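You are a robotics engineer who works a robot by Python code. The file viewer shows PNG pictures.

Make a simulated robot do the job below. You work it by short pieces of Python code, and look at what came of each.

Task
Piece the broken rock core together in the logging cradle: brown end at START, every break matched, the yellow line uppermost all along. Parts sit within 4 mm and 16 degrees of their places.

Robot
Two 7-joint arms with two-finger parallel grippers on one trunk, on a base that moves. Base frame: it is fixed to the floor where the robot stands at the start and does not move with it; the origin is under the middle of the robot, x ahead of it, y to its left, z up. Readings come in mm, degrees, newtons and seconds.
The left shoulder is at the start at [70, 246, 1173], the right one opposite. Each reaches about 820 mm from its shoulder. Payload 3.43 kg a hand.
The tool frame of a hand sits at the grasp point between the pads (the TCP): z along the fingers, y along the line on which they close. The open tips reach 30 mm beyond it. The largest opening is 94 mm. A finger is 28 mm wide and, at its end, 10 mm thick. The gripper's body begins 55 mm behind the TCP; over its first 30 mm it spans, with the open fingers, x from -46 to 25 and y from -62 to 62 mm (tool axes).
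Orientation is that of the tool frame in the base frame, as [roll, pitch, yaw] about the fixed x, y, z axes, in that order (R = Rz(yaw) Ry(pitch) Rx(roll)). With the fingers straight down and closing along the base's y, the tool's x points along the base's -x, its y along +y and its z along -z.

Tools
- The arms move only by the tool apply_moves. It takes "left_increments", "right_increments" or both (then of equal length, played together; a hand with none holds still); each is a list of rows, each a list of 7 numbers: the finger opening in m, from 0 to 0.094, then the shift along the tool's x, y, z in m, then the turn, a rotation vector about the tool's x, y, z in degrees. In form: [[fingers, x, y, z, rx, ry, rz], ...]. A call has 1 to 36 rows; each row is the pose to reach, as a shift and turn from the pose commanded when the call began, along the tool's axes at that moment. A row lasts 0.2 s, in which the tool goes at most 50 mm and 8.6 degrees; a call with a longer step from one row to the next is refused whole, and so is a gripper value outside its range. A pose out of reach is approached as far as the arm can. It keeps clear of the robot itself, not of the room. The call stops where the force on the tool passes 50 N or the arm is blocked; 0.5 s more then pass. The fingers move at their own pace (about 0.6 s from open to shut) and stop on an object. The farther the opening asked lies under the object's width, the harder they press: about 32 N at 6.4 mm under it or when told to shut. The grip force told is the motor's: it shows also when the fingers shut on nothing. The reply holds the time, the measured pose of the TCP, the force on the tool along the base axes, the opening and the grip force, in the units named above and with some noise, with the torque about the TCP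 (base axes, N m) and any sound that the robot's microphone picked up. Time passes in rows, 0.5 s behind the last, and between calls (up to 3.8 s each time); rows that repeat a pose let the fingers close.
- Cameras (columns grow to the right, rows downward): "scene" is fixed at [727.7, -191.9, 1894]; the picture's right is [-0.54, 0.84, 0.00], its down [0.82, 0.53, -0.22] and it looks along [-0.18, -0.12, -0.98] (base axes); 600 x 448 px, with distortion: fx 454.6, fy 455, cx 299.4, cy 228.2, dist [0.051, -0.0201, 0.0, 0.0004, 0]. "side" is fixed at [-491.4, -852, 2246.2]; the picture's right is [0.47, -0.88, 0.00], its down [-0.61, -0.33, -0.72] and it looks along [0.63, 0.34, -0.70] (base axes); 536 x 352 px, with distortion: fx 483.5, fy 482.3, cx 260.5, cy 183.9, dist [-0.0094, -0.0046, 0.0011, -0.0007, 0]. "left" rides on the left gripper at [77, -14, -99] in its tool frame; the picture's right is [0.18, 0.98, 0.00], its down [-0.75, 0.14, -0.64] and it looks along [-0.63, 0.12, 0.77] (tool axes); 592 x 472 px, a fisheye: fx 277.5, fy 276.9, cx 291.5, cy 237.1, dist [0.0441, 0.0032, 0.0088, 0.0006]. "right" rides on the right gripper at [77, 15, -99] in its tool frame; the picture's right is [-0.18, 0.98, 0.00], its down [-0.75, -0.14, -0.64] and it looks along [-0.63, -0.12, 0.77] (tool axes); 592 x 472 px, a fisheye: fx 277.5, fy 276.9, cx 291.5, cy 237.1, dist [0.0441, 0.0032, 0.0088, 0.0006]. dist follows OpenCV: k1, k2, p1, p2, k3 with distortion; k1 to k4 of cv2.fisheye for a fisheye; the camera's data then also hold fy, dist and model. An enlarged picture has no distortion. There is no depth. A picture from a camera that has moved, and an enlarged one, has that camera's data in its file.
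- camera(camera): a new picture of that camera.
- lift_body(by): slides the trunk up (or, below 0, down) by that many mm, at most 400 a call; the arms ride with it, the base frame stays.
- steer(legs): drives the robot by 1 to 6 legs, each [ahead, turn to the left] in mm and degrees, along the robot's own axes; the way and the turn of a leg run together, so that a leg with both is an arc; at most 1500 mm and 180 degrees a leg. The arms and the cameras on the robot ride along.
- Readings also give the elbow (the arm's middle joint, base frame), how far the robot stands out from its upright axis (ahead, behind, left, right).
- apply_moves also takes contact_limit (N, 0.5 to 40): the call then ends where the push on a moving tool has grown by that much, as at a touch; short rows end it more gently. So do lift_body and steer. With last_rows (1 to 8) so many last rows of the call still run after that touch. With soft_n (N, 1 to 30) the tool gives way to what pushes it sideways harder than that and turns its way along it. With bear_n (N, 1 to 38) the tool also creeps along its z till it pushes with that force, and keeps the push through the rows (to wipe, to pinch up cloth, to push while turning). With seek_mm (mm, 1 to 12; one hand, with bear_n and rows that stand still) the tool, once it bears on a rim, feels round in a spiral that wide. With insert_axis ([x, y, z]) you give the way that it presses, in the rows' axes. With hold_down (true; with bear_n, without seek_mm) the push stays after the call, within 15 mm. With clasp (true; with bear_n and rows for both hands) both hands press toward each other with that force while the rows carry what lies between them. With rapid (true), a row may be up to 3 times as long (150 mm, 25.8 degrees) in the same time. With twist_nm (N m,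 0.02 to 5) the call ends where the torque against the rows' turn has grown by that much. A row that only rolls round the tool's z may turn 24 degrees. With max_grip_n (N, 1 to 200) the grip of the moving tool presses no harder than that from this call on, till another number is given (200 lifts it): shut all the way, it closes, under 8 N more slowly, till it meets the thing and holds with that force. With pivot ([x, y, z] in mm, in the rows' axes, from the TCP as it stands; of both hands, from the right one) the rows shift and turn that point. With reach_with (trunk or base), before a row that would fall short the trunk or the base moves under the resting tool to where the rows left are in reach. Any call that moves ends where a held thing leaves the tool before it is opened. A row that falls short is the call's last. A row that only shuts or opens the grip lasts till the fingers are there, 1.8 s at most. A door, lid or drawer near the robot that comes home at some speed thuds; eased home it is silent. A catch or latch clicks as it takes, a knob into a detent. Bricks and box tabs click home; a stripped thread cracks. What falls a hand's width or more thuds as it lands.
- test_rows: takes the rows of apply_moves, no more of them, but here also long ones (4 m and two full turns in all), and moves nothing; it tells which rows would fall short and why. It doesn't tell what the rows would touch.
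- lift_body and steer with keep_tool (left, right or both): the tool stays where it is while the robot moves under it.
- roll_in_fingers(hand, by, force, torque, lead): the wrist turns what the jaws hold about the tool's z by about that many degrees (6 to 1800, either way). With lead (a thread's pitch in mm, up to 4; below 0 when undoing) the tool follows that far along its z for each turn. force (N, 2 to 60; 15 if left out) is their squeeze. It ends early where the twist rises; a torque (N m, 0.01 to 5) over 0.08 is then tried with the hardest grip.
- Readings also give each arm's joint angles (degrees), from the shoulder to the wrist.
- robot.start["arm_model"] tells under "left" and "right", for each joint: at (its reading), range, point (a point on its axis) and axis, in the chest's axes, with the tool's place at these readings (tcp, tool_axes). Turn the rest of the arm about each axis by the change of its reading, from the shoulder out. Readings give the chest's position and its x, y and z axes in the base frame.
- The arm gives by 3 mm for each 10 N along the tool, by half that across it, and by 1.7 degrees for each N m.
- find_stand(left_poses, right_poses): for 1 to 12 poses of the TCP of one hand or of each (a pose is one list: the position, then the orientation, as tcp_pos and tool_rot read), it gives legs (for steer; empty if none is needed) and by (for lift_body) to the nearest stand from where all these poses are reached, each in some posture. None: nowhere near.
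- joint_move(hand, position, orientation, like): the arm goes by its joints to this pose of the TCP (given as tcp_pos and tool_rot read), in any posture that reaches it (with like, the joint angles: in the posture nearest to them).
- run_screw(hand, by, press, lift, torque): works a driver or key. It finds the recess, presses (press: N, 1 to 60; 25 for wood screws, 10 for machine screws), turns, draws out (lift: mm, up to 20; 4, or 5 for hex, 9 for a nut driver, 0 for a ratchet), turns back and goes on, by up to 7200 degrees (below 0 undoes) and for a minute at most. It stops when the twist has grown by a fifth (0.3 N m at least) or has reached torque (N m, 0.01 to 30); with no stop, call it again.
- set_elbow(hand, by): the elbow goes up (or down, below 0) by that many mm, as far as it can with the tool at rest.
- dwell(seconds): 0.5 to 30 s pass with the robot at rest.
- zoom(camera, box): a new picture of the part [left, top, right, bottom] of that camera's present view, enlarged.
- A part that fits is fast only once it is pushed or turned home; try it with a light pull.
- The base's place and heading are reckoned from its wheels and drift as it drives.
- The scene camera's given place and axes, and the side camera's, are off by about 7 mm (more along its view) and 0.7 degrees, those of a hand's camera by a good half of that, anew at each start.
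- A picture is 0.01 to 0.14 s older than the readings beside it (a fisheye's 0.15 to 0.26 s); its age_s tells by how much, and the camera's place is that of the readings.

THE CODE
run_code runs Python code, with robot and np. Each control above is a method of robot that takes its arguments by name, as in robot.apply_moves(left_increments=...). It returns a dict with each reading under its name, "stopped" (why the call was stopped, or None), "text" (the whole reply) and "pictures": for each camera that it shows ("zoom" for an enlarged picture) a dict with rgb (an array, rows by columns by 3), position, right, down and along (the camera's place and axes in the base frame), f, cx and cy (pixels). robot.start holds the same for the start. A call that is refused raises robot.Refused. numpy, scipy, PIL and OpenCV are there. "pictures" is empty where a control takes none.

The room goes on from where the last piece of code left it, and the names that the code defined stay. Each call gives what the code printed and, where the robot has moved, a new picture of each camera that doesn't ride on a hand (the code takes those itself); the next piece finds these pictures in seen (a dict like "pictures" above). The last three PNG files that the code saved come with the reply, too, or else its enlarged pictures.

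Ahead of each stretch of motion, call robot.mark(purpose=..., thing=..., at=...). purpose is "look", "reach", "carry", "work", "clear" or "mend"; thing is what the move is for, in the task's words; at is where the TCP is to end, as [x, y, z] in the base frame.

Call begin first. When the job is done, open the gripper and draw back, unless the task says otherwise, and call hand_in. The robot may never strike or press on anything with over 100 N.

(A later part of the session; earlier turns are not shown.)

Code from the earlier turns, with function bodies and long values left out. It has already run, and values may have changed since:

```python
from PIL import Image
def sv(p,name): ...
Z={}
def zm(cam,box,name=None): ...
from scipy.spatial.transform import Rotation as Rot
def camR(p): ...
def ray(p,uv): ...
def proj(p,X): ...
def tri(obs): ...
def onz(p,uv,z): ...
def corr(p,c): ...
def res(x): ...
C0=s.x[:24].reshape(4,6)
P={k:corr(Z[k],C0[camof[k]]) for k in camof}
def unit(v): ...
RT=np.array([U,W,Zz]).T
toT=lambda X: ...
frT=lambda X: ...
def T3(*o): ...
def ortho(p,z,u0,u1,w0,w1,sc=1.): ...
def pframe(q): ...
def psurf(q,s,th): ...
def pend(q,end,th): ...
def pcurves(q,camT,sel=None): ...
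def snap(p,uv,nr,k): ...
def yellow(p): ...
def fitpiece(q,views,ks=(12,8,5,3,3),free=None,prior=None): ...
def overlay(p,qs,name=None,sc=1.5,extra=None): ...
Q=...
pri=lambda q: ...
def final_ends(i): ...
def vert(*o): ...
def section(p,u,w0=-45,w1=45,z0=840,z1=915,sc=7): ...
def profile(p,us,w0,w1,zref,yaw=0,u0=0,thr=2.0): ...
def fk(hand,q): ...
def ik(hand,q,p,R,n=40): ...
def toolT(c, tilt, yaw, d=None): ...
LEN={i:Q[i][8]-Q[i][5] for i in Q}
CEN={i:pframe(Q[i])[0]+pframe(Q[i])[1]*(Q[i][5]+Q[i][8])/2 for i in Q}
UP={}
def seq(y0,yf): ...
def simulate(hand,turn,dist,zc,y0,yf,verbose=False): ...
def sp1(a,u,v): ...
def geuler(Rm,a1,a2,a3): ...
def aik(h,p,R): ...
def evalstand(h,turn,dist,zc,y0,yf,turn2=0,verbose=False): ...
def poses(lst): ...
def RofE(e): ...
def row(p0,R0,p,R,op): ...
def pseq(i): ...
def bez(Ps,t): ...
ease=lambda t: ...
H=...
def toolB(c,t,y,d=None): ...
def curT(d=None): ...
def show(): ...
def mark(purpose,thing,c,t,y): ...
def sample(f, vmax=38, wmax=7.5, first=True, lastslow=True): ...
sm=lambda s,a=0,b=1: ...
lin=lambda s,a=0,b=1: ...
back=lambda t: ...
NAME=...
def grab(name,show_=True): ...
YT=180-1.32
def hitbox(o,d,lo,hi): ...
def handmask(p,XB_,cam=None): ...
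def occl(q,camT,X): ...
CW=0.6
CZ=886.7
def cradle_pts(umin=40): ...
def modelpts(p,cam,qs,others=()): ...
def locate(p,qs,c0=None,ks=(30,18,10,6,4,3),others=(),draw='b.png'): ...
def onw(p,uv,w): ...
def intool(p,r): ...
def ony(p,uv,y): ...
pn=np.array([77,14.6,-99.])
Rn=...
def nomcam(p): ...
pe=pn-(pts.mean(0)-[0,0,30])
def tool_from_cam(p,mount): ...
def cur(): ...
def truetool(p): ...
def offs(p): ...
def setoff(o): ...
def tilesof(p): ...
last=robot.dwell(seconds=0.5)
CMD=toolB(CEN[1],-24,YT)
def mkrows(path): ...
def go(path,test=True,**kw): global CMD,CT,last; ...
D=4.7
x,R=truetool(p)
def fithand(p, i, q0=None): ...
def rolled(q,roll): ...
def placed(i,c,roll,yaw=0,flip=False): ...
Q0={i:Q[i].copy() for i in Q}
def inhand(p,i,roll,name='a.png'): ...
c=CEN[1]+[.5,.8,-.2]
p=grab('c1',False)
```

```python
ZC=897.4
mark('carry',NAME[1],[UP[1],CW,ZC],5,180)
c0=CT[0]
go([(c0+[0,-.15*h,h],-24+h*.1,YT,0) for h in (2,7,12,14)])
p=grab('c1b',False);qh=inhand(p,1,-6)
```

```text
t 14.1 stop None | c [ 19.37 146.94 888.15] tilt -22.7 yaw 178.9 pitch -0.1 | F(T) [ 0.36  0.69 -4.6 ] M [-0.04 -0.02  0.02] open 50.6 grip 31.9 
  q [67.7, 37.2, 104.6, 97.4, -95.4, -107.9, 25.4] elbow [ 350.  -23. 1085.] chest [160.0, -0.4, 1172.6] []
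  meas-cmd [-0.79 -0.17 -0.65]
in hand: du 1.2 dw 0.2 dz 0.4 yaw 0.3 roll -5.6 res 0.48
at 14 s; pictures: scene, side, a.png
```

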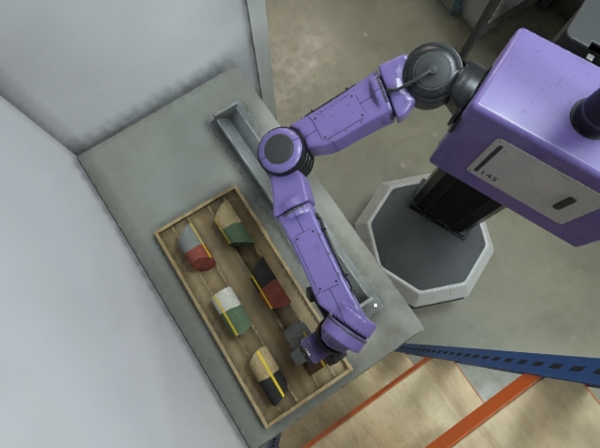

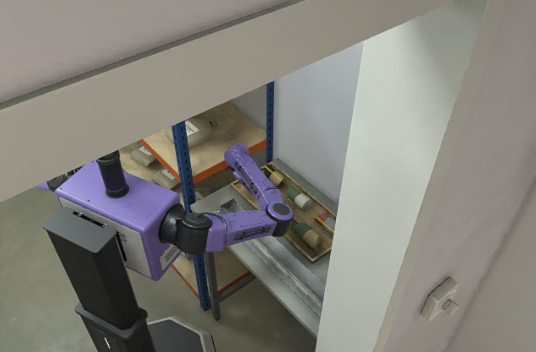

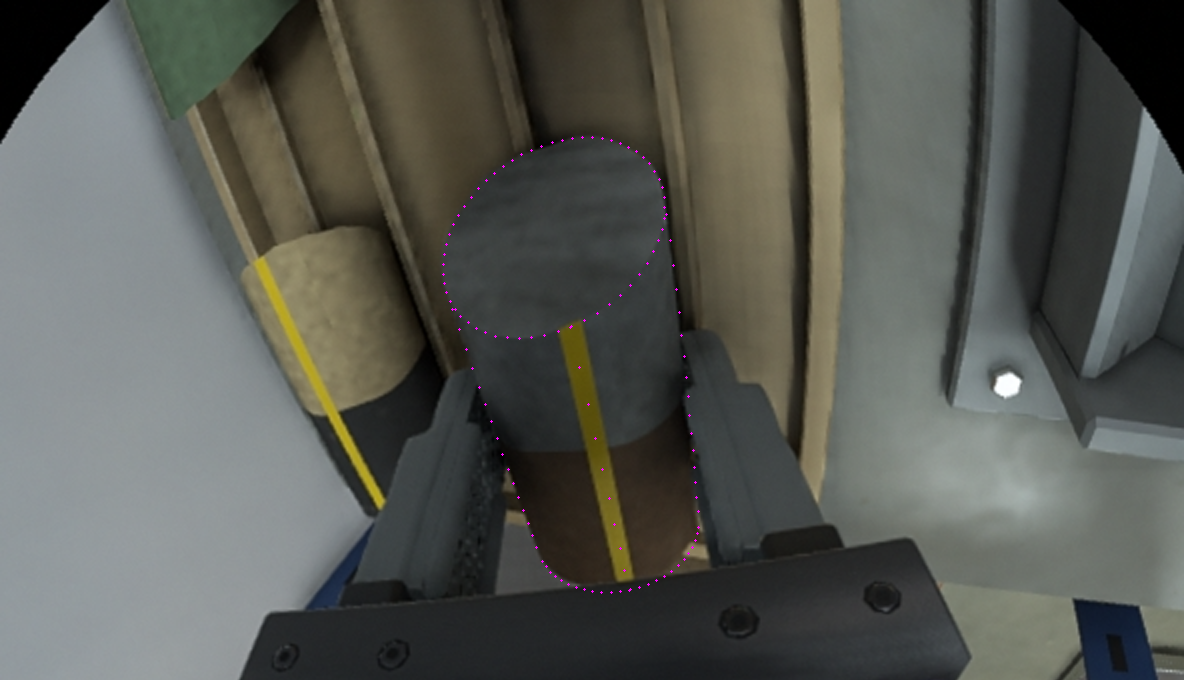

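```python
def sample(f,vmax=36,wmax=7.5,a=(.35,.75),b=(.7,.35,.1,.015)):
    ss=np.linspace(0,1,301); Ps=[toolT(*f(s)[:3]) for s in ss]
    cost=np.r_[0,np.cumsum([max(np.linalg.norm(y[0]-x[0])/vmax,np.degrees(Rot.from_matrix(x[1].T@y[1]).magnitude())/wmax)+1e-9 for x,y in zip(Ps[:-1],Ps[1:])])]
    w=np.array(list(a)+[1.]*int(max(0,np.ceil(cost[-1]-sum(a)-sum(b))))+list(b))
    return [f(s) for s in np.interp(np.cumsum(w)/w.sum()*cost[-1],cost,ss)]
c0,t0,y0=CT;c1=np.array([UP[1]+7,CW,ZC+14])
path=sample(lambda s:(bez([c0,c0+[0,-15,70],c1+[0,0,60],c1],s),t0+(5.6-t0)*lin(s,0,.85),y0+(179.7-y0)*s,0))
for x in path: print(x[0],round(x[1],1))
go(path)
del Q[1]
p=grab('hp1',False);locate(p,Q,c0=np.r_[camR(p).T@RT@[-3,1.7,-6],-.4,-.2,0],ks=(30,18,10,6,4,3),others=[placed(1,c1,0)]);print(offs(p));x,R=truetool(p);print('true c',x+R[:,2]*(30-D))
qh=inhand(p,1,-6,None)
```

```text
[ 20.72 143.82 899.36] -20.9
[ 25.47 130.85 919.17] -17.0
[ 36.83 105.85 937.47] -12.1
[ 50.94  77.15 947.37] -7.4
[ 66.24  47.17 949.48] -2.6
[ 81.42  18.13 941.28] 3.0
[ 89.15   3.56 925.73] 5.6
[ 90.64   0.77 915.07] 5.6
[ 90.73   0.6  911.88] 5.6
[ 90.74   0.6  911.4 ] 5.6
t 16.6 stop None | c [ 91.16   0.96 911.66] tilt 5.2 yaw 180.1 pitch -0.0 | F(T) [-0.62  0.71 -4.  ] M [0.03 0.01 0.06] open 50.6 grip 32.0 
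  q [69.0, 53.3, 106.0, 117.5, -56.9, -117.2, 34.4] elbow [ 424.  -41. 1111.] chest [160.3, -0.1, 1172.4] []
  meas-cmd [0.43 0.36 0.26]
n 93 med 0.53 c [ 1.69 -4.92  7.1  -0.27 -1.01 -1.17] shift T [-1.07 -2.3  -8.43] rot T [1.55 0.01 0.25]
[2.33 0.87 8.19]
true c [ 93.33  -0.5  909.06]
in hand: du 1.1 dw 0.3 dz 0.3 yaw 0.4 roll -5.5 res 0.5
at 17 s; pictures: scene, side, b.png
```

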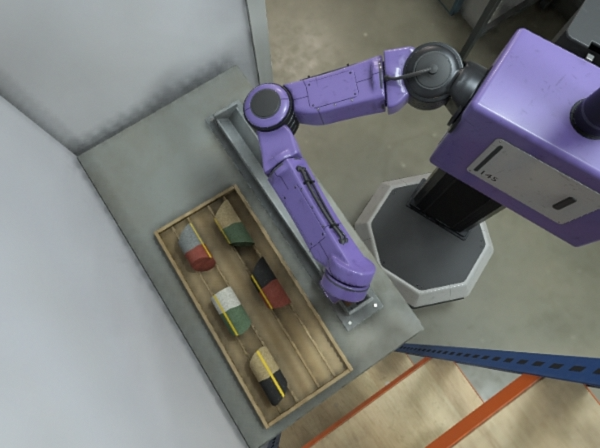

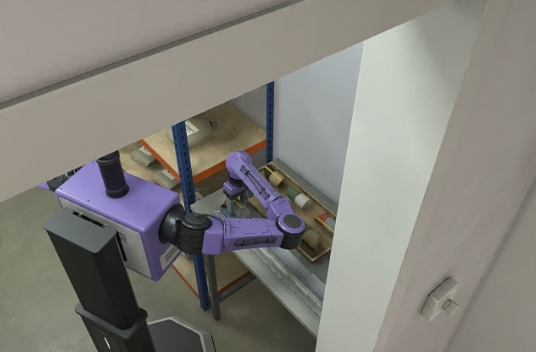

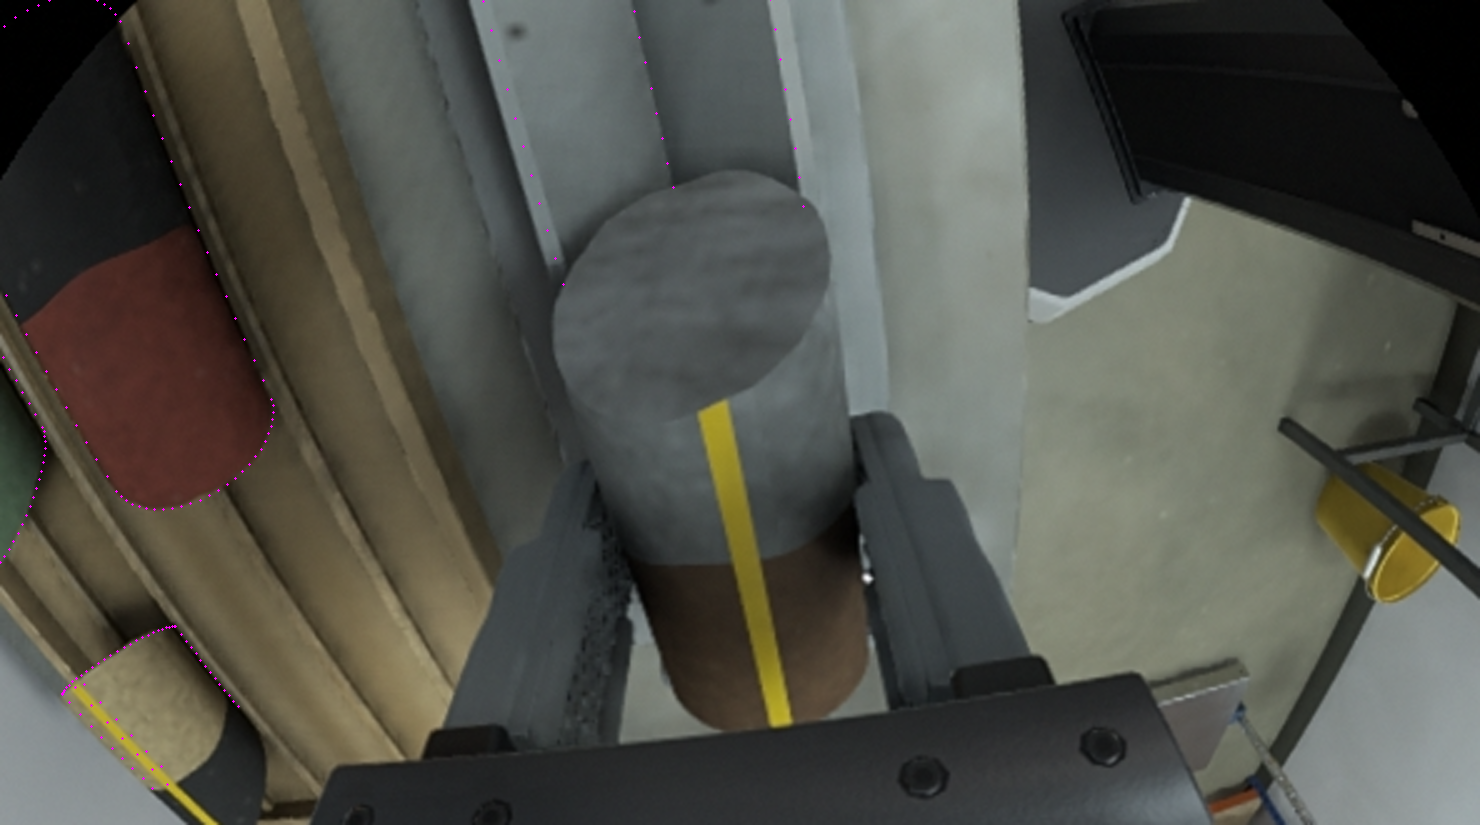

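```python
def cguess(p,off,rot=(-.35,-.2,0)):
    xr,Rr=tool_from_cam(p,pn);Rc=camR(p);R=Rc@Rot.from_rotvec(np.radians(rot)).as_matrix()@Rn.T
    x=xr+Rr[:,2]*25-RT@np.array(off)-R[:,2]*25
    return np.r_[Rc.T@(x+R@pe-p['position']),rot]
p=H['hp1'];cg=cguess(p,[4,-.6,5.8])
for us in (np.arange(160,170,.5),np.arange(185,195,.5)): print(profile(corr(p['tiles'][1],cg),us,-40,33,CZ,thr=4))
print(profile(corr(p,cg),np.arange(165,195,.5),-110,100,CZ,thr=6))
locate(p,Q,c0=cg,ks=(10,6,4,3),others=[placed(1,c1,0)]);print(offs(p))
sv(p['tiles'][1],'a.png')
```

```text
(array([  -1.23, 1036.03]), [(-29.1, 33), (-25.3, -116), (0.0, 38), (25.7, 35), (29.4, -115)])
(array([  -1.23, 1036.03]), [(-37.2, 13), (-34.4, 13), (-31.5, 11), (-29.0, 23), (-25.9, 12), (-25.3, -67), (-23.0, 8), (-20.2, 9), (-17.4, 6), (-15.3, -4), (-14.4, 12), (-11.7, 7), (-8.8, 9), (-5.9, 7), (0.0, 45), (20.7, -6), (23.7, 6), (25.3, -18), (26.3, -30), (27.4, -30), (29.2, -30)])
(array([  -1.23, 1036.03]), [(-76.0, 60), (-39.8, 11), (-28.9, 20), (-25.1, -50), (0.2, 33), (25.8, 13), (29.6, -96), (34.2, 10), (39.2, -16), (62.7, -11), (69.5, 16), (76.1, -27), (96.9, -8), (98.5, 20)])
n 118 med 0.58 c [-2.6  -3.33  3.97 -0.5   0.28 -0.38] shift T [ 0.49  2.07 -5.39] rot T [0.13 0.53 0.42]
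[ 1.88 -0.17  4.52]
at 17 s; pictures: b.png, a.png
```

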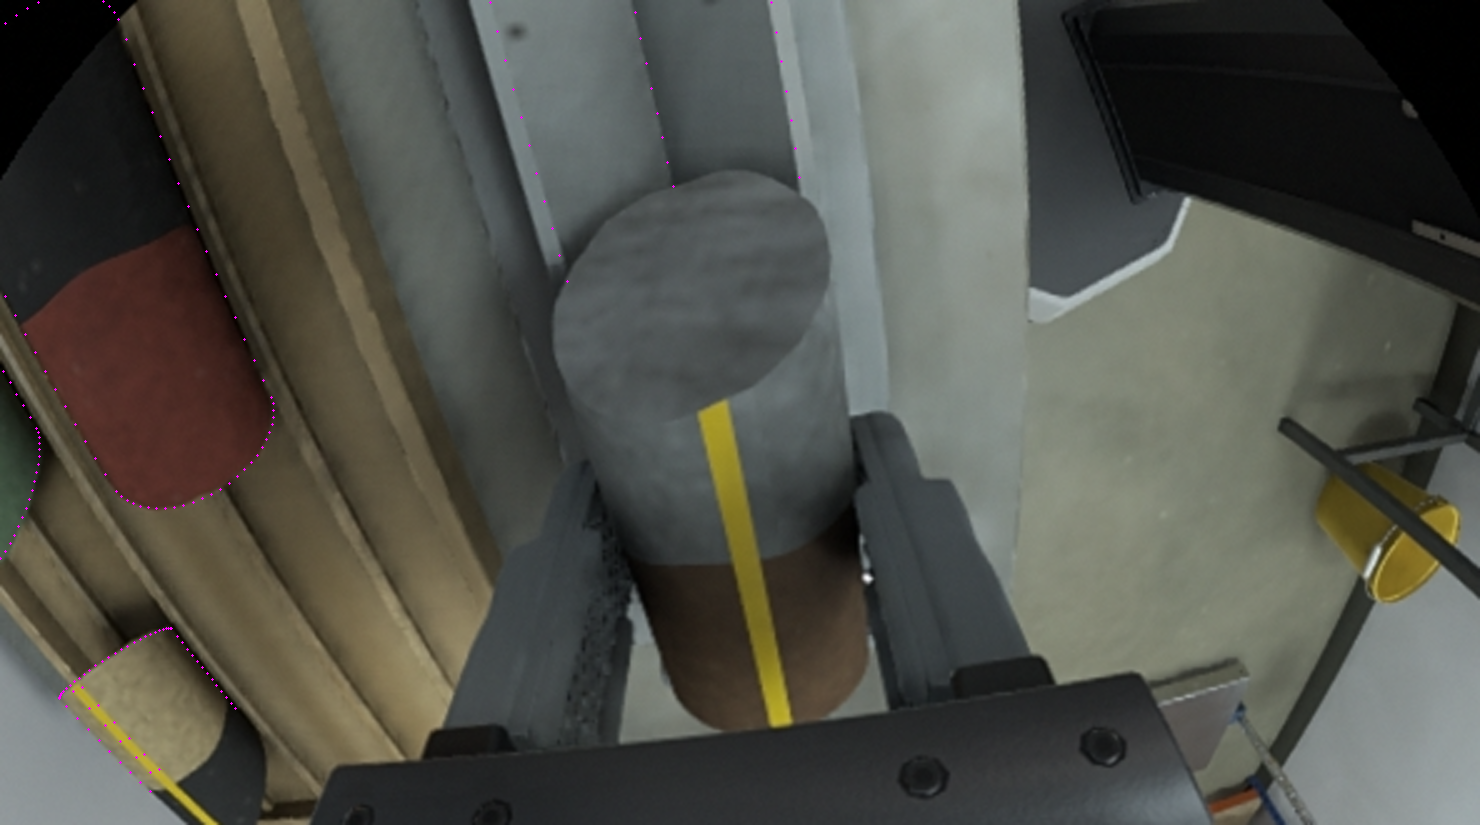

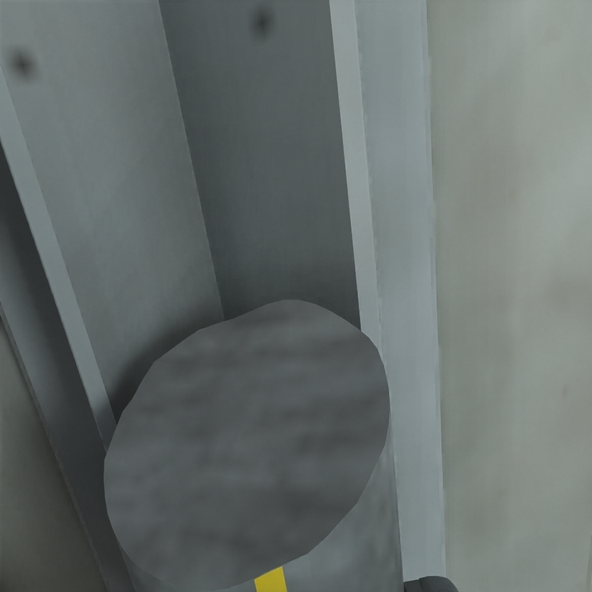

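```python
c0=CT[0]
path=[([UP[1]+du,0.0,z],5.5,179.7,0) for du,z in [(5.5,907),(4,903),(3,900.5),(2.5,899),(2.5,897.5),(2.5,896),(2.5,894.5),(2.5,893),(2.5,891.5)]]
go(path,contact_limit=3)
p=grab('p1',False);qh=inhand(p,1,-6)
cg=cguess(p,[4,-.6,5.8]);print(profile(corr(p['tiles'][1],cg),np.arange(155,165,.5),-33,33,CZ,thr=10))
print(last['text'][:300])
Z['D5']=zm('side',[205,180,280,235],'b.png')
```

```text
t 17.6 stop stopped in row 3 (right hand): the force on the tool changed by as much as was asked; the commanded pose now lies on the row's line, as far along as the tool got | c [ 88.44   1.69 927.31] tilt 4.3 yaw 179.9 pitch 0.3 | F(T) [-0.03  2.92 31.5 ] M [ 0.06 -0.2  -0.03] open 31.3 grip 11.6 
  q [70.6, 53.3, 105.9, 117.5, -56.0, -117.5, 34.8] elbow [ 424.  -41. 1115.] chest [158.5, 0.1, 1172.6] []
  meas-cmd [-0.51  0.81  3.17]
in hand: du -2.1 dw 2.7 dz -3.6 yaw 0.1 roll 13.3 res 0.41
(array([   0.09, 1052.04]), [(-27.8, 38), (-24.0, -104), (1.5, 26), (27.3, 29), (31.1, -118)])
t: 17.6
left_tcp_pos: [487.6, 401.1, 1138.6]
left_tool_rot: [-180.0, 0.1, 179.9]
left_contact_force: [0.2, -0.5, -0.3]
left_ft_torque: [0.01, 0.04, -0.01]
left_opening: 94.1
left_finger_force: 0.0
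left_joint angles: [134.7, 97.0, 77.0, 125.9, 0.2, -164.4, 108.1]
left_elbow: [235.2, 537.5, 1164.2]
ri
at 19 s; pictures: scene, side, a.png, b.png
```

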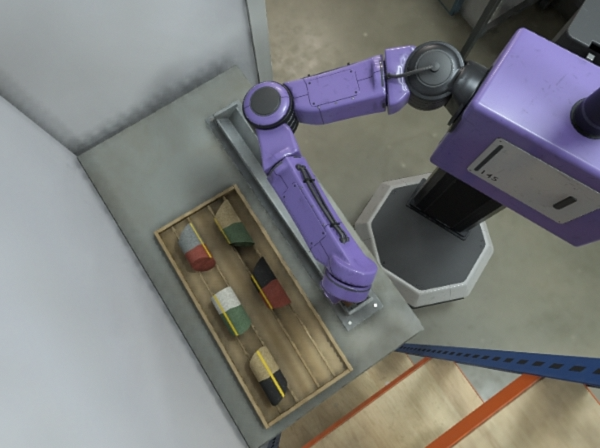

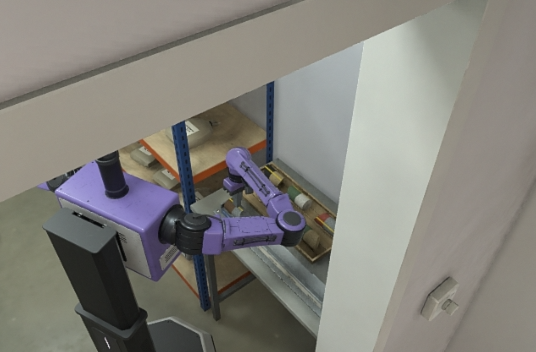

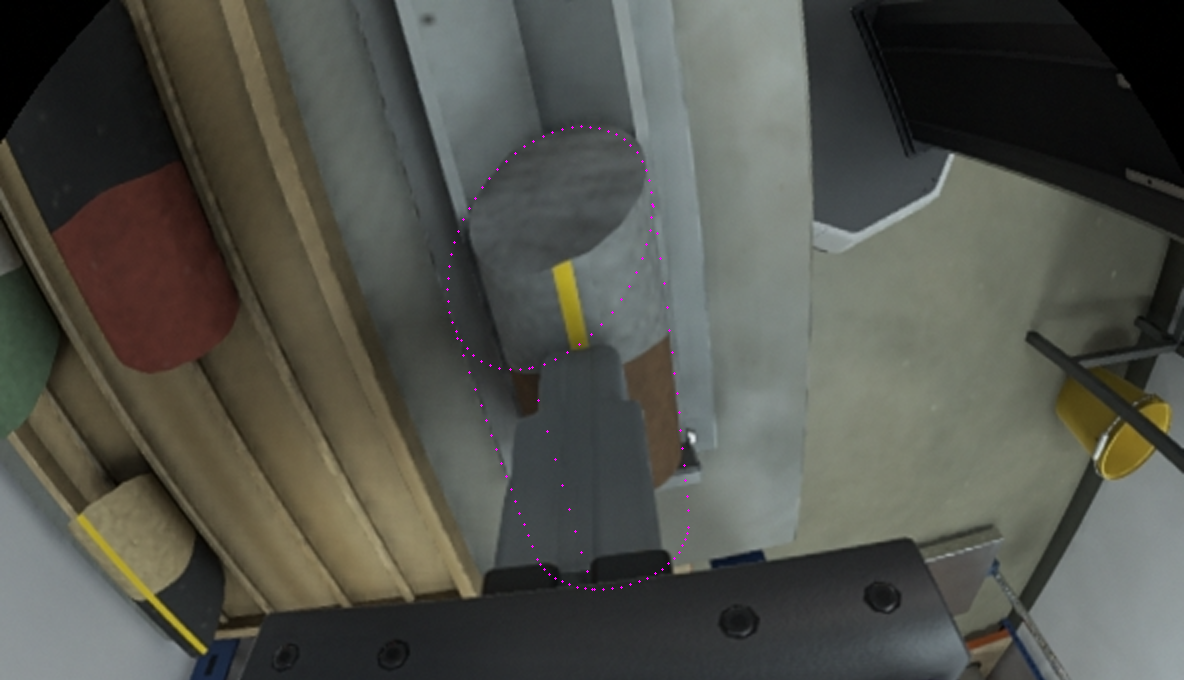

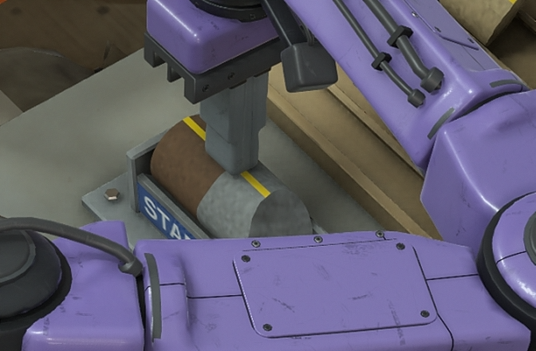

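```python
print(last['text'][300:]);print(curT())
p=grab('p1b',False);cg=cguess(p,[3,-.6,5.8])
locate(p,Q,c0=cg,ks=(10,6,4,3),others=[placed(1,[88,0,900],0)],draw=None);print(offs(p));x,R=truetool(p);print('true c',x+R[:,2]*(30-D))
print(profile(corr(p['tiles'][1],p['c']),np.arange(165,175,.5),-33,33,CZ,thr=10))
Z['D5']=zm('side',[205,180,280,235]);P['D5']=corr(Z['D5'],C0[1])
p['r']=dict(last,right_opening=0)
T=tilesof(p)
q,e=fitpiece(placed(1,[88,CW,ZC],0),[T[1],T[4]],ks=(20,12,8,5,3),free=[0,1,2,3,9,10,11]);print(q,e)
overlay(P['D5'],[q],'a.png',sc=2);Image.fromarray(np.hstack([overlay(T[k],[q],sc=1.2) for k in (1,4)])).save('b.png')
Z['F5']=zm('right',[245,150,345,240]);Image.fromarray(np.clip(np.asarray(Z['F5']['rgb']).astype(float)*1.6,0,255).astype(np.uint8)).save('c.png')
```

```text
ght_tcp_pos: [583.5, -173.5, 952.6]
right_tool_rot: [175.5, 0.4, -112.8]
right_contact_force: [2.7, -1.1, 31.5]
right_ft_torque: [-0.21, 0.02, -0.03]
right_opening: 31.3
right_finger_force: 11.6
right_joint angles: [70.6, 53.3, 105.9, 117.5, -56.0, -117.5, 34.8]
right_elbow: [416.5, -461.6, 1114.9]
right joints allow a turn about the tool's z of: [150.0, -230.0]
trunk travel left (down, up): [-752.0, 88.0]
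robot x, y, heading: [160.4, -0.9, 0.1]
stands out: [494.0, 272.0, 604.0, 531.0]
chest position: [158.5, 0.1, 1172.6]
chest axes: [[1.0, -0.0014, 0.0017], [0.0014, 1.0, -0.0007], [-0.0017, 0.0007, 1.0]]
stopped in row 3 (right hand): the force on the tool changed by as much as was asked; the commanded pose now lies on the row's line, as far along as the tool got
(array([ 88.83,   3.95, 927.74]), np.float64(4.537435409677766), np.float64(179.95938577033363), np.float64(0.00490439987358521))
n 138 med 0.54 c [-2.98 -3.62  3.7  -0.91  0.62  0.16] shift T [ 0.95  2.44 -5.37] rot T [-0.4   1.03  0.2 ]
[2.5  0.29 3.84]
true c [ 90.82   3.06 929.5 ]
(array([   1.01, 1053.03]), [(-28.9, 39), (-25.0, -116), (0.6, 31), (26.5, 24), (30.4, -135)])
[ 92.51   0.41 894.9    0.52  25.9  -47.74  -0.01  -0.01  47.74  -0.24  -0.51   4.68] 0.4862399780276304
at 19 s; pictures: a.png, b.png, c.png
```

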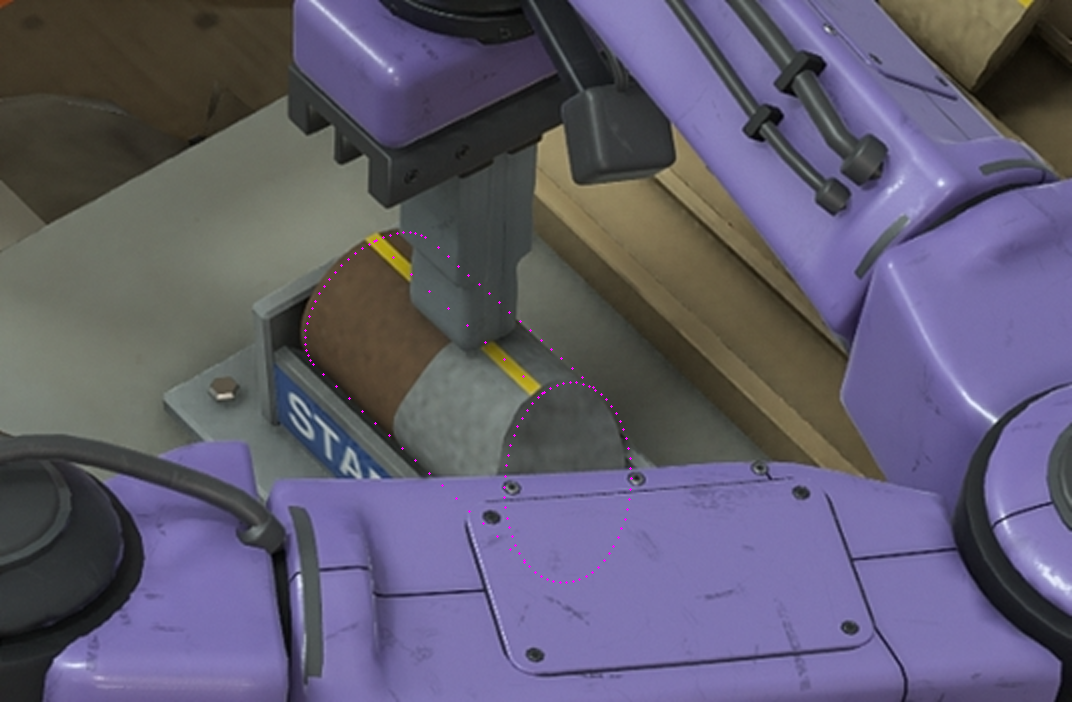

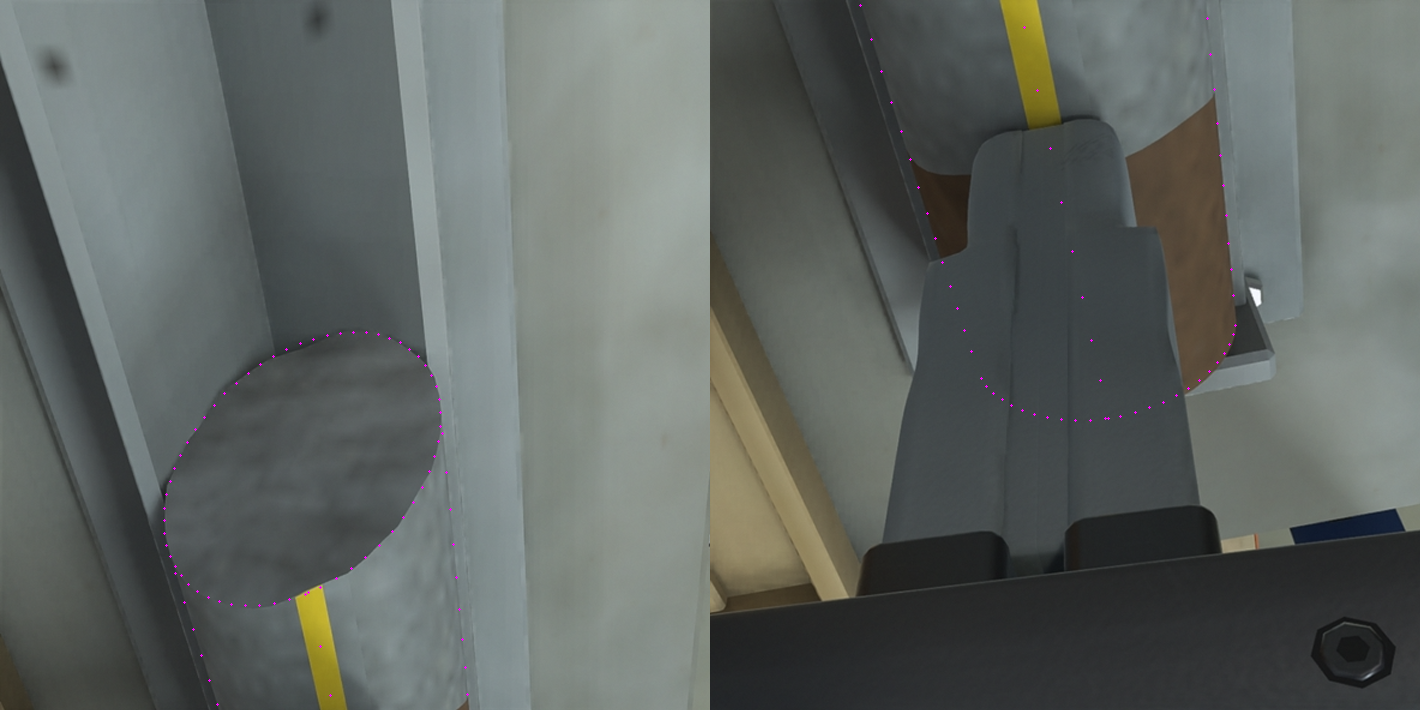

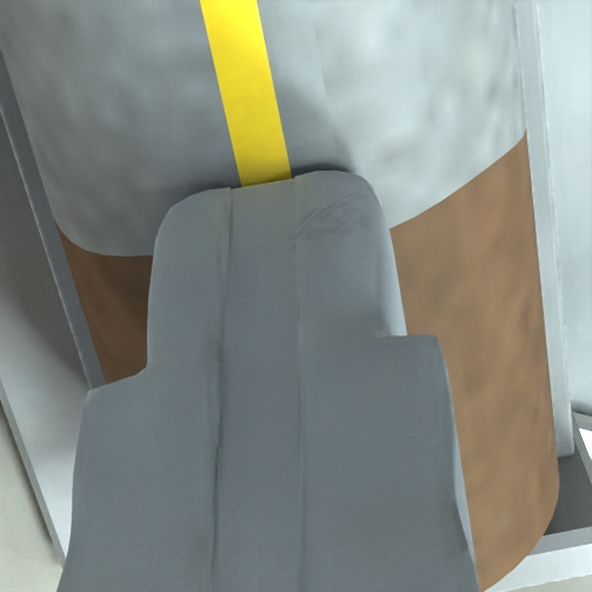

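```python
def fing(obs):
    o=[]
    for k,uv,dy in obs:
        c=nomcam(Z[k]);c['position']=pn-[0,dy,0];o.append((c,uv))
    return tri(o)
print('notch L',*fing([('RF1',(384,66),-47),('F1',(292,158),-33.05),('F5',(232,188),0)]))
print('notch R',*fing([('RF2',(97,121),47),('F2',(190,151),33.05),('F5',(296,177),0)]))
print('step L',*fing([('RF1',(246,199),-47),('F1',(82,378),-33.05),('F5',(90,390),0)]))
print('step R',*fing([('RF2',(241,202),47),('F2',(416,304),33.05),('F5',(437,337),0)]))
print('tip of piece 1 line',T3(('D5',(186,119)),('D5',(186,119.01)))[1] if 0 else '')
for uv in [(186,119),(267,195)]: print(onw(P['D5'],uv,CW))
q2,e=fitpiece(placed(1,[92,CW,ZC],0),[T[1],T[4]],ks=(8,5,3),free=[0,1,2,3,11]);print(q2,e)
Z['S6']=zm('scene',[300,250,400,325],'a.png')
Z['F6']=zm('right',[310,190,380,260],'b.png')
Z['D6']=zm('side',[215,190,260,220],'c.png')
```

```text
notch L [14.12 -1.1  26.97] [0.13 0.12 0.08]
notch R [14.13  4.64 27.11] [0.15 0.18 0.04]
step L [ 13.59 -11.5   -0.68] [0.19 0.22 0.11]
step R [13.81 14.69 -1.01] [0.11 0.16 0.05]
tip of piece 1 line 
[ 45.92   0.6  923.71]
[125.7    0.6  922.71]
[ 91.65   0.38 894.94   0.37  25.9  -47.74  -0.01  -0.01  47.74  -0.2   -0.54   4.59] 0.41285355404264534
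at 19 s; pictures: a.png, b.png, c.png
```

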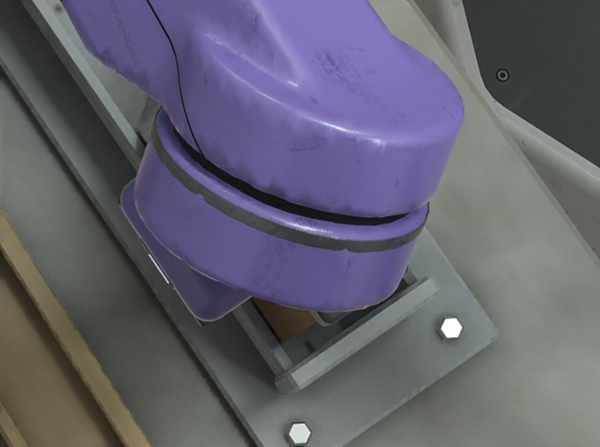

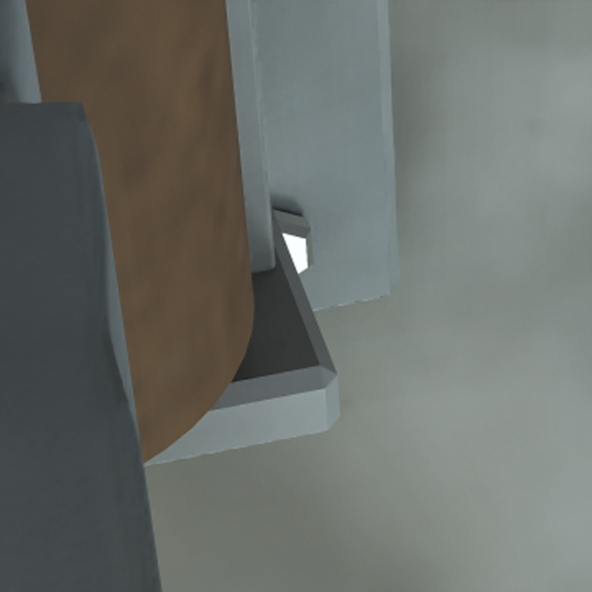

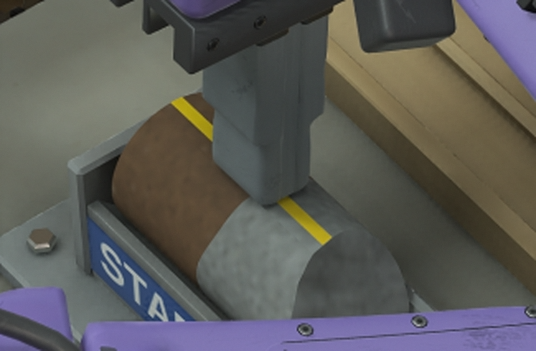

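```python
CT=(np.array([UP[1]+4,0,903.]),5.5,179.7);CMD=toolB(*CT)
mark('mend',NAME[1],[92,CW,ZC],2,180)
c0=CT[0]
go([(c0+[0,1,12],5.5,179.7,0),(c0+[0,2.3,25],5.5,179.7,0),(c0+[.5,2.5,31],5,179.7,0),(c0+[1,2,33],4,179.7,30),(c0+[1.5,1.5,33],3.2,179.7,62),(c0+[1.5,1.4,33],3,179.7,62)])
p=grab('m1',False);cg=cguess(p,[3,-.3,4.8])
locate(p,Q,c0=cg,ks=(10,6,4,3),others=[placed(1,[92,0,897],0)],draw=None);print(offs(p));x,R=truetool(p);print('true c',x+R[:,2]*(30-D))
print(profile(corr(p['tiles'][1],p['c']),np.arange(165,175,.5),-33,33,CZ,thr=10))
T=tilesof(p)
q,e=fitpiece(placed(1,[92,CW,896],3),[T[1],T[4]],ks=(12,8,5,3),free=[0,1,2,3,11]);print(q,e)
Image.fromarray(np.hstack([overlay(T[k],[q],sc=1.2) for k in (1,4)])).save('b.png')
```

```text
t 20.2 stop None | c [ 89.97   6.73 958.26] tilt 2.2 yaw 179.9 pitch 0.5 | F(T) [-0.11  1.04 -1.  ] M [ 0.01  0.01 -0.01] open 62.2 grip 0.0 
  q [76.0, 53.9, 106.3, 119.0, -50.9, -121.3, 38.5] elbow [ 427.  -36. 1134.] chest [160.5, 0.5, 1172.4] []
  meas-cmd [ 0.73  5.33 22.26]
n 219 med 0.52 c [ 0.11 -1.6   6.48 -0.05 -0.38 -0.22] shift T [-2.95  0.21 -5.99] rot T [ 0.43 -0.03 -0.08]
[4.09 0.35 5.89]
true c [ 90.38   5.78 957.96]
(array([  -3.68, 1082.01]), [(-29.0, 41), (-25.2, -112), (0.1, 31), (25.9, 28), (29.7, -151)])
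[ 91.43   0.29 891.79   0.11  25.9  -47.74  -0.01  -0.01  47.74  -0.23  -0.53   3.76] 0.08498065897223331
at 20 s; pictures: scene, side, b.png
```

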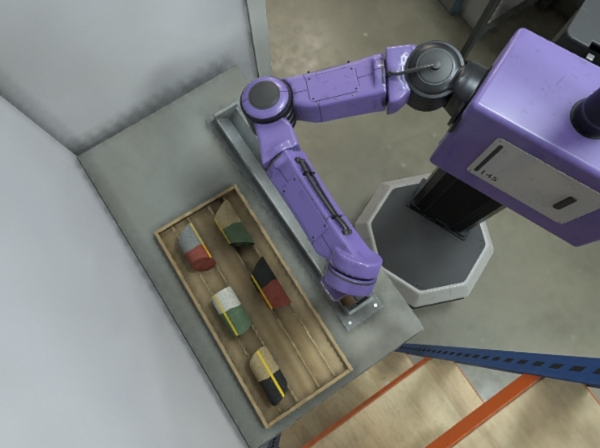

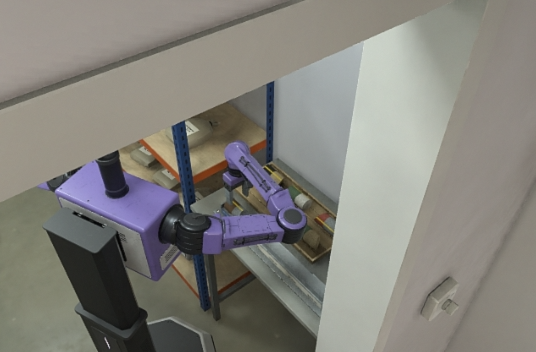

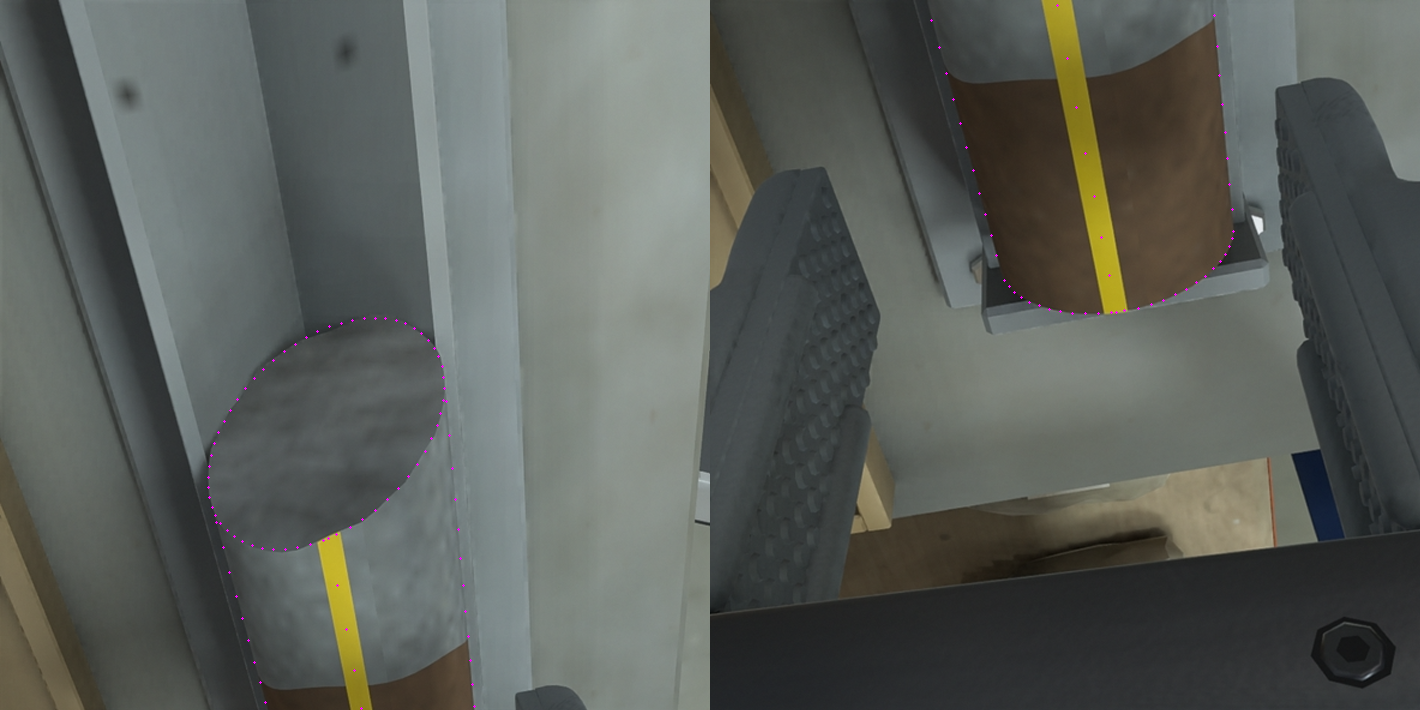

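```python
setoff([4.1,0.1,5.8]);CMD=cur();CT=curT()[:3];print(CT)
ZC=892.3;CW=0.4
c0,t0,y0=CT;c1=np.array([91.5,CW,ZC+4])
go(sample(lambda s:(bez([c0,c1+[0,0,55],c1+[0,0,30],c1],s),2,179.9,58-2*s),vmax=24))
p=grab('m2',False);qh=inhand(p,1,2)
```

```text
(array([ 90.37,   6.03, 958.06]), np.float64(2.1963888038019372), np.float64(179.87129191220237))
t 21.8 stop None | c [ 92.36   0.73 898.26] tilt 2.0 yaw 179.8 pitch -0.1 | F(T) [ 0.19 -0.46 -0.5 ] M [ 0.   -0.01 -0.05] open 57.2 grip 0.2 
  q [67.2, 53.8, 105.2, 119.4, -63.2, -114.9, 34.5] elbow [ 424.  -46. 1102.] chest [160.8, 0.2, 1173.1] []
  meas-cmd [0.86 0.33 1.96]
in hand: du -1.7 dw -0.4 dz -5.0 yaw 0.3 roll 2.4 res 0.47
at 22 s; pictures: scene, side, a.png
```

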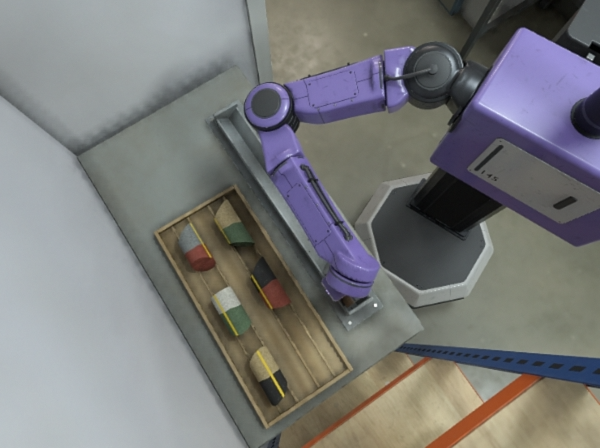

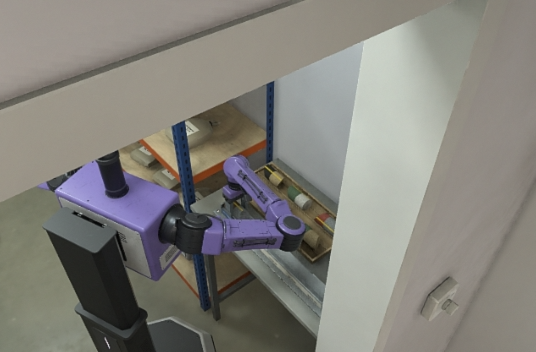

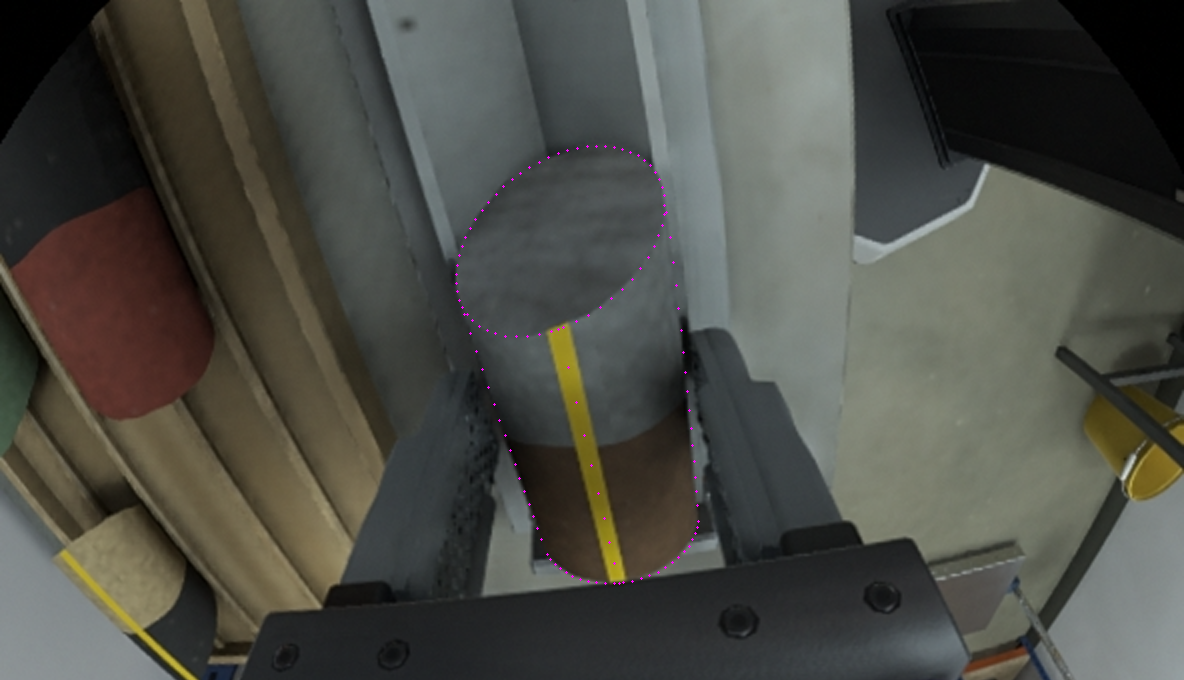

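```python
c0=CT[0]
go([(c0+[-.5,-.6,-h],2,179.9,54) for h in (2,4,5.5,6.7,7.9,9.1,10.3,11.5,12.7,14)],contact_limit=2.5)
p=grab('m3',False);qh=inhand(p,1,2);print(curT())
```

```text
t 23.4 stop stopped in row 5 (right hand): the force on the tool changed by as much as was asked; the commanded pose now lies on the row's line, as far along as the tool got | c [ 90.34  -0.63 891.91] tilt 2.0 yaw 179.9 pitch -0.1 | F(T) [-0.54 -0.77  0.1 ] M [ 0.01  0.03 -0.01] open 54.0 grip 0.0 
  q [66.9, 53.6, 104.6, 119.4, -64.3, -114.0, 34.3] elbow [ 425.  -44. 1104.] chest [160.8, 0.2, 1173.1] []
  meas-cmd [0. 0. 0.]
in hand: du -0.3 dw 0.9 dz 1.4 yaw 0.3 roll 2.7 res 0.49
(array([ 90.34,  -0.63, 891.91]), np.float64(1.978511831495229), np.float64(179.9176952235355), np.float64(-0.11455707463911682))
at 23 s; pictures: scene, side, a.png
```

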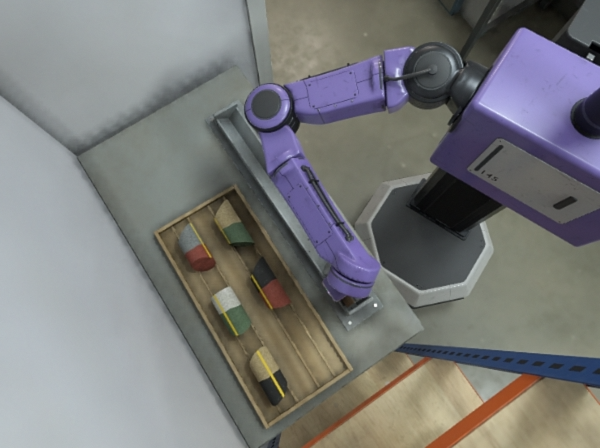

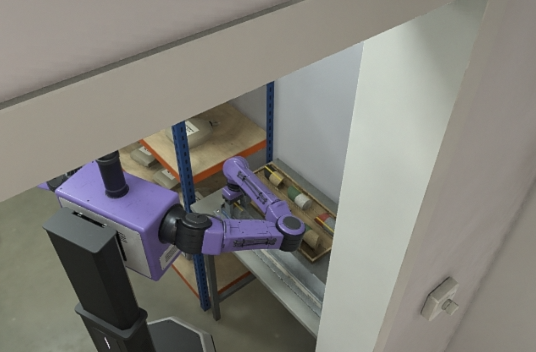

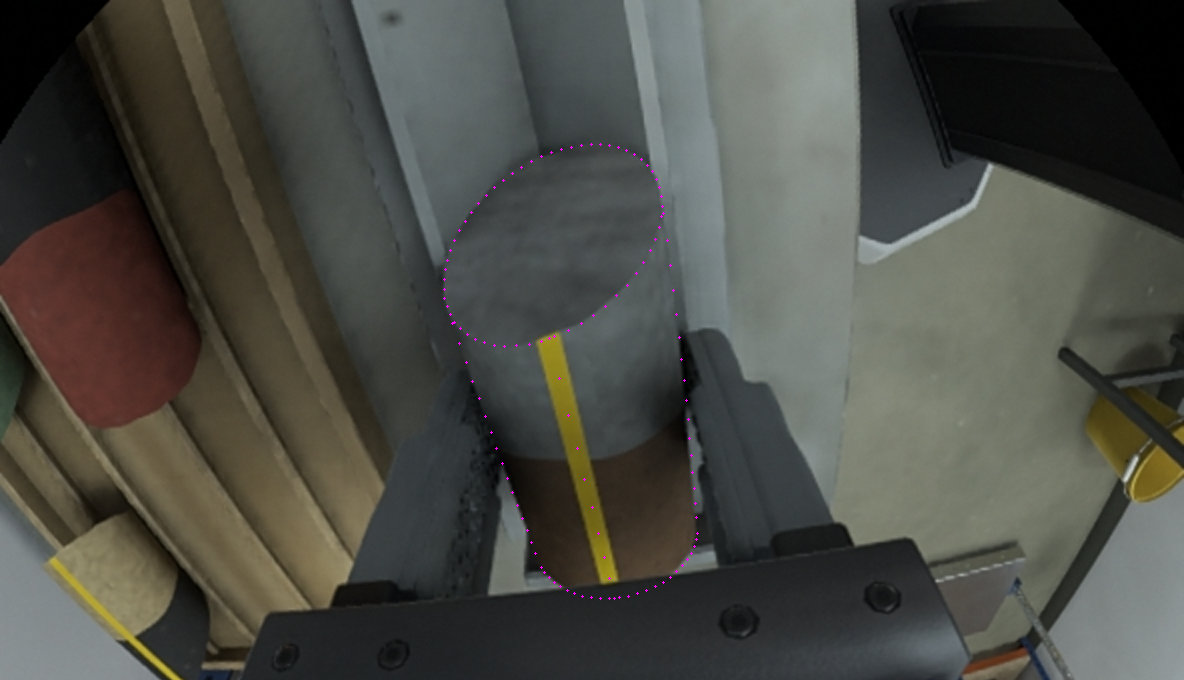

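```python
GR=45
c0=CT[0]+[0,.6,0]
go([(c0,2,179.8,GR)])
p=grab('m4',False);qh=inhand(p,1,2,None)
mark('mend',NAME[1],[UP[1],CW,ZC],-2,180)
go([(c0+[-1,0,1],0,179.8,GR),(c0+[-3,0,1.6],-2,179.8,GR)])
p=grab('m5',False);qh=inhand(p,1,2)
```

```text
t 24.3 stop None | c [ 90.3   -0.1  892.01] tilt 1.9 yaw 179.9 pitch -0.1 | F(T) [-2.87  1.94 -0.1 ] M [0.04 0.02 0.01] open 50.4 grip 30.9 
  q [66.9, 53.7, 104.6, 119.5, -64.3, -114.0, 34.2] elbow [ 429.  -44. 1104.] chest [161.2, 0.5, 1173.1] []
  meas-cmd [-0.04 -0.07  0.1 ]
in hand: du -0.3 dw 0.4 dz 1.3 yaw 0.4 roll 2.5 res 0.45
t 25.3 stop None | c [ 88.48  -0.06 893.11] tilt -2.0 yaw 179.8 pitch 0.1 | F(T) [-0.79  0.32 -4.3 ] M [0.01 0.02 0.02] open 50.4 grip 31.3 
  q [67.1, 53.6, 103.8, 121.9, -68.6, -113.5, 36.4] elbow [ 430.  -44. 1103.] chest [161.2, 0.0, 1173.1] []
  meas-cmd [ 1.14 -0.03 -0.4 ]
in hand: du -0.3 dw 0.4 dz 1.2 yaw 0.4 roll 2.5 res 0.5
at 25 s; pictures: scene, side, a.png
```

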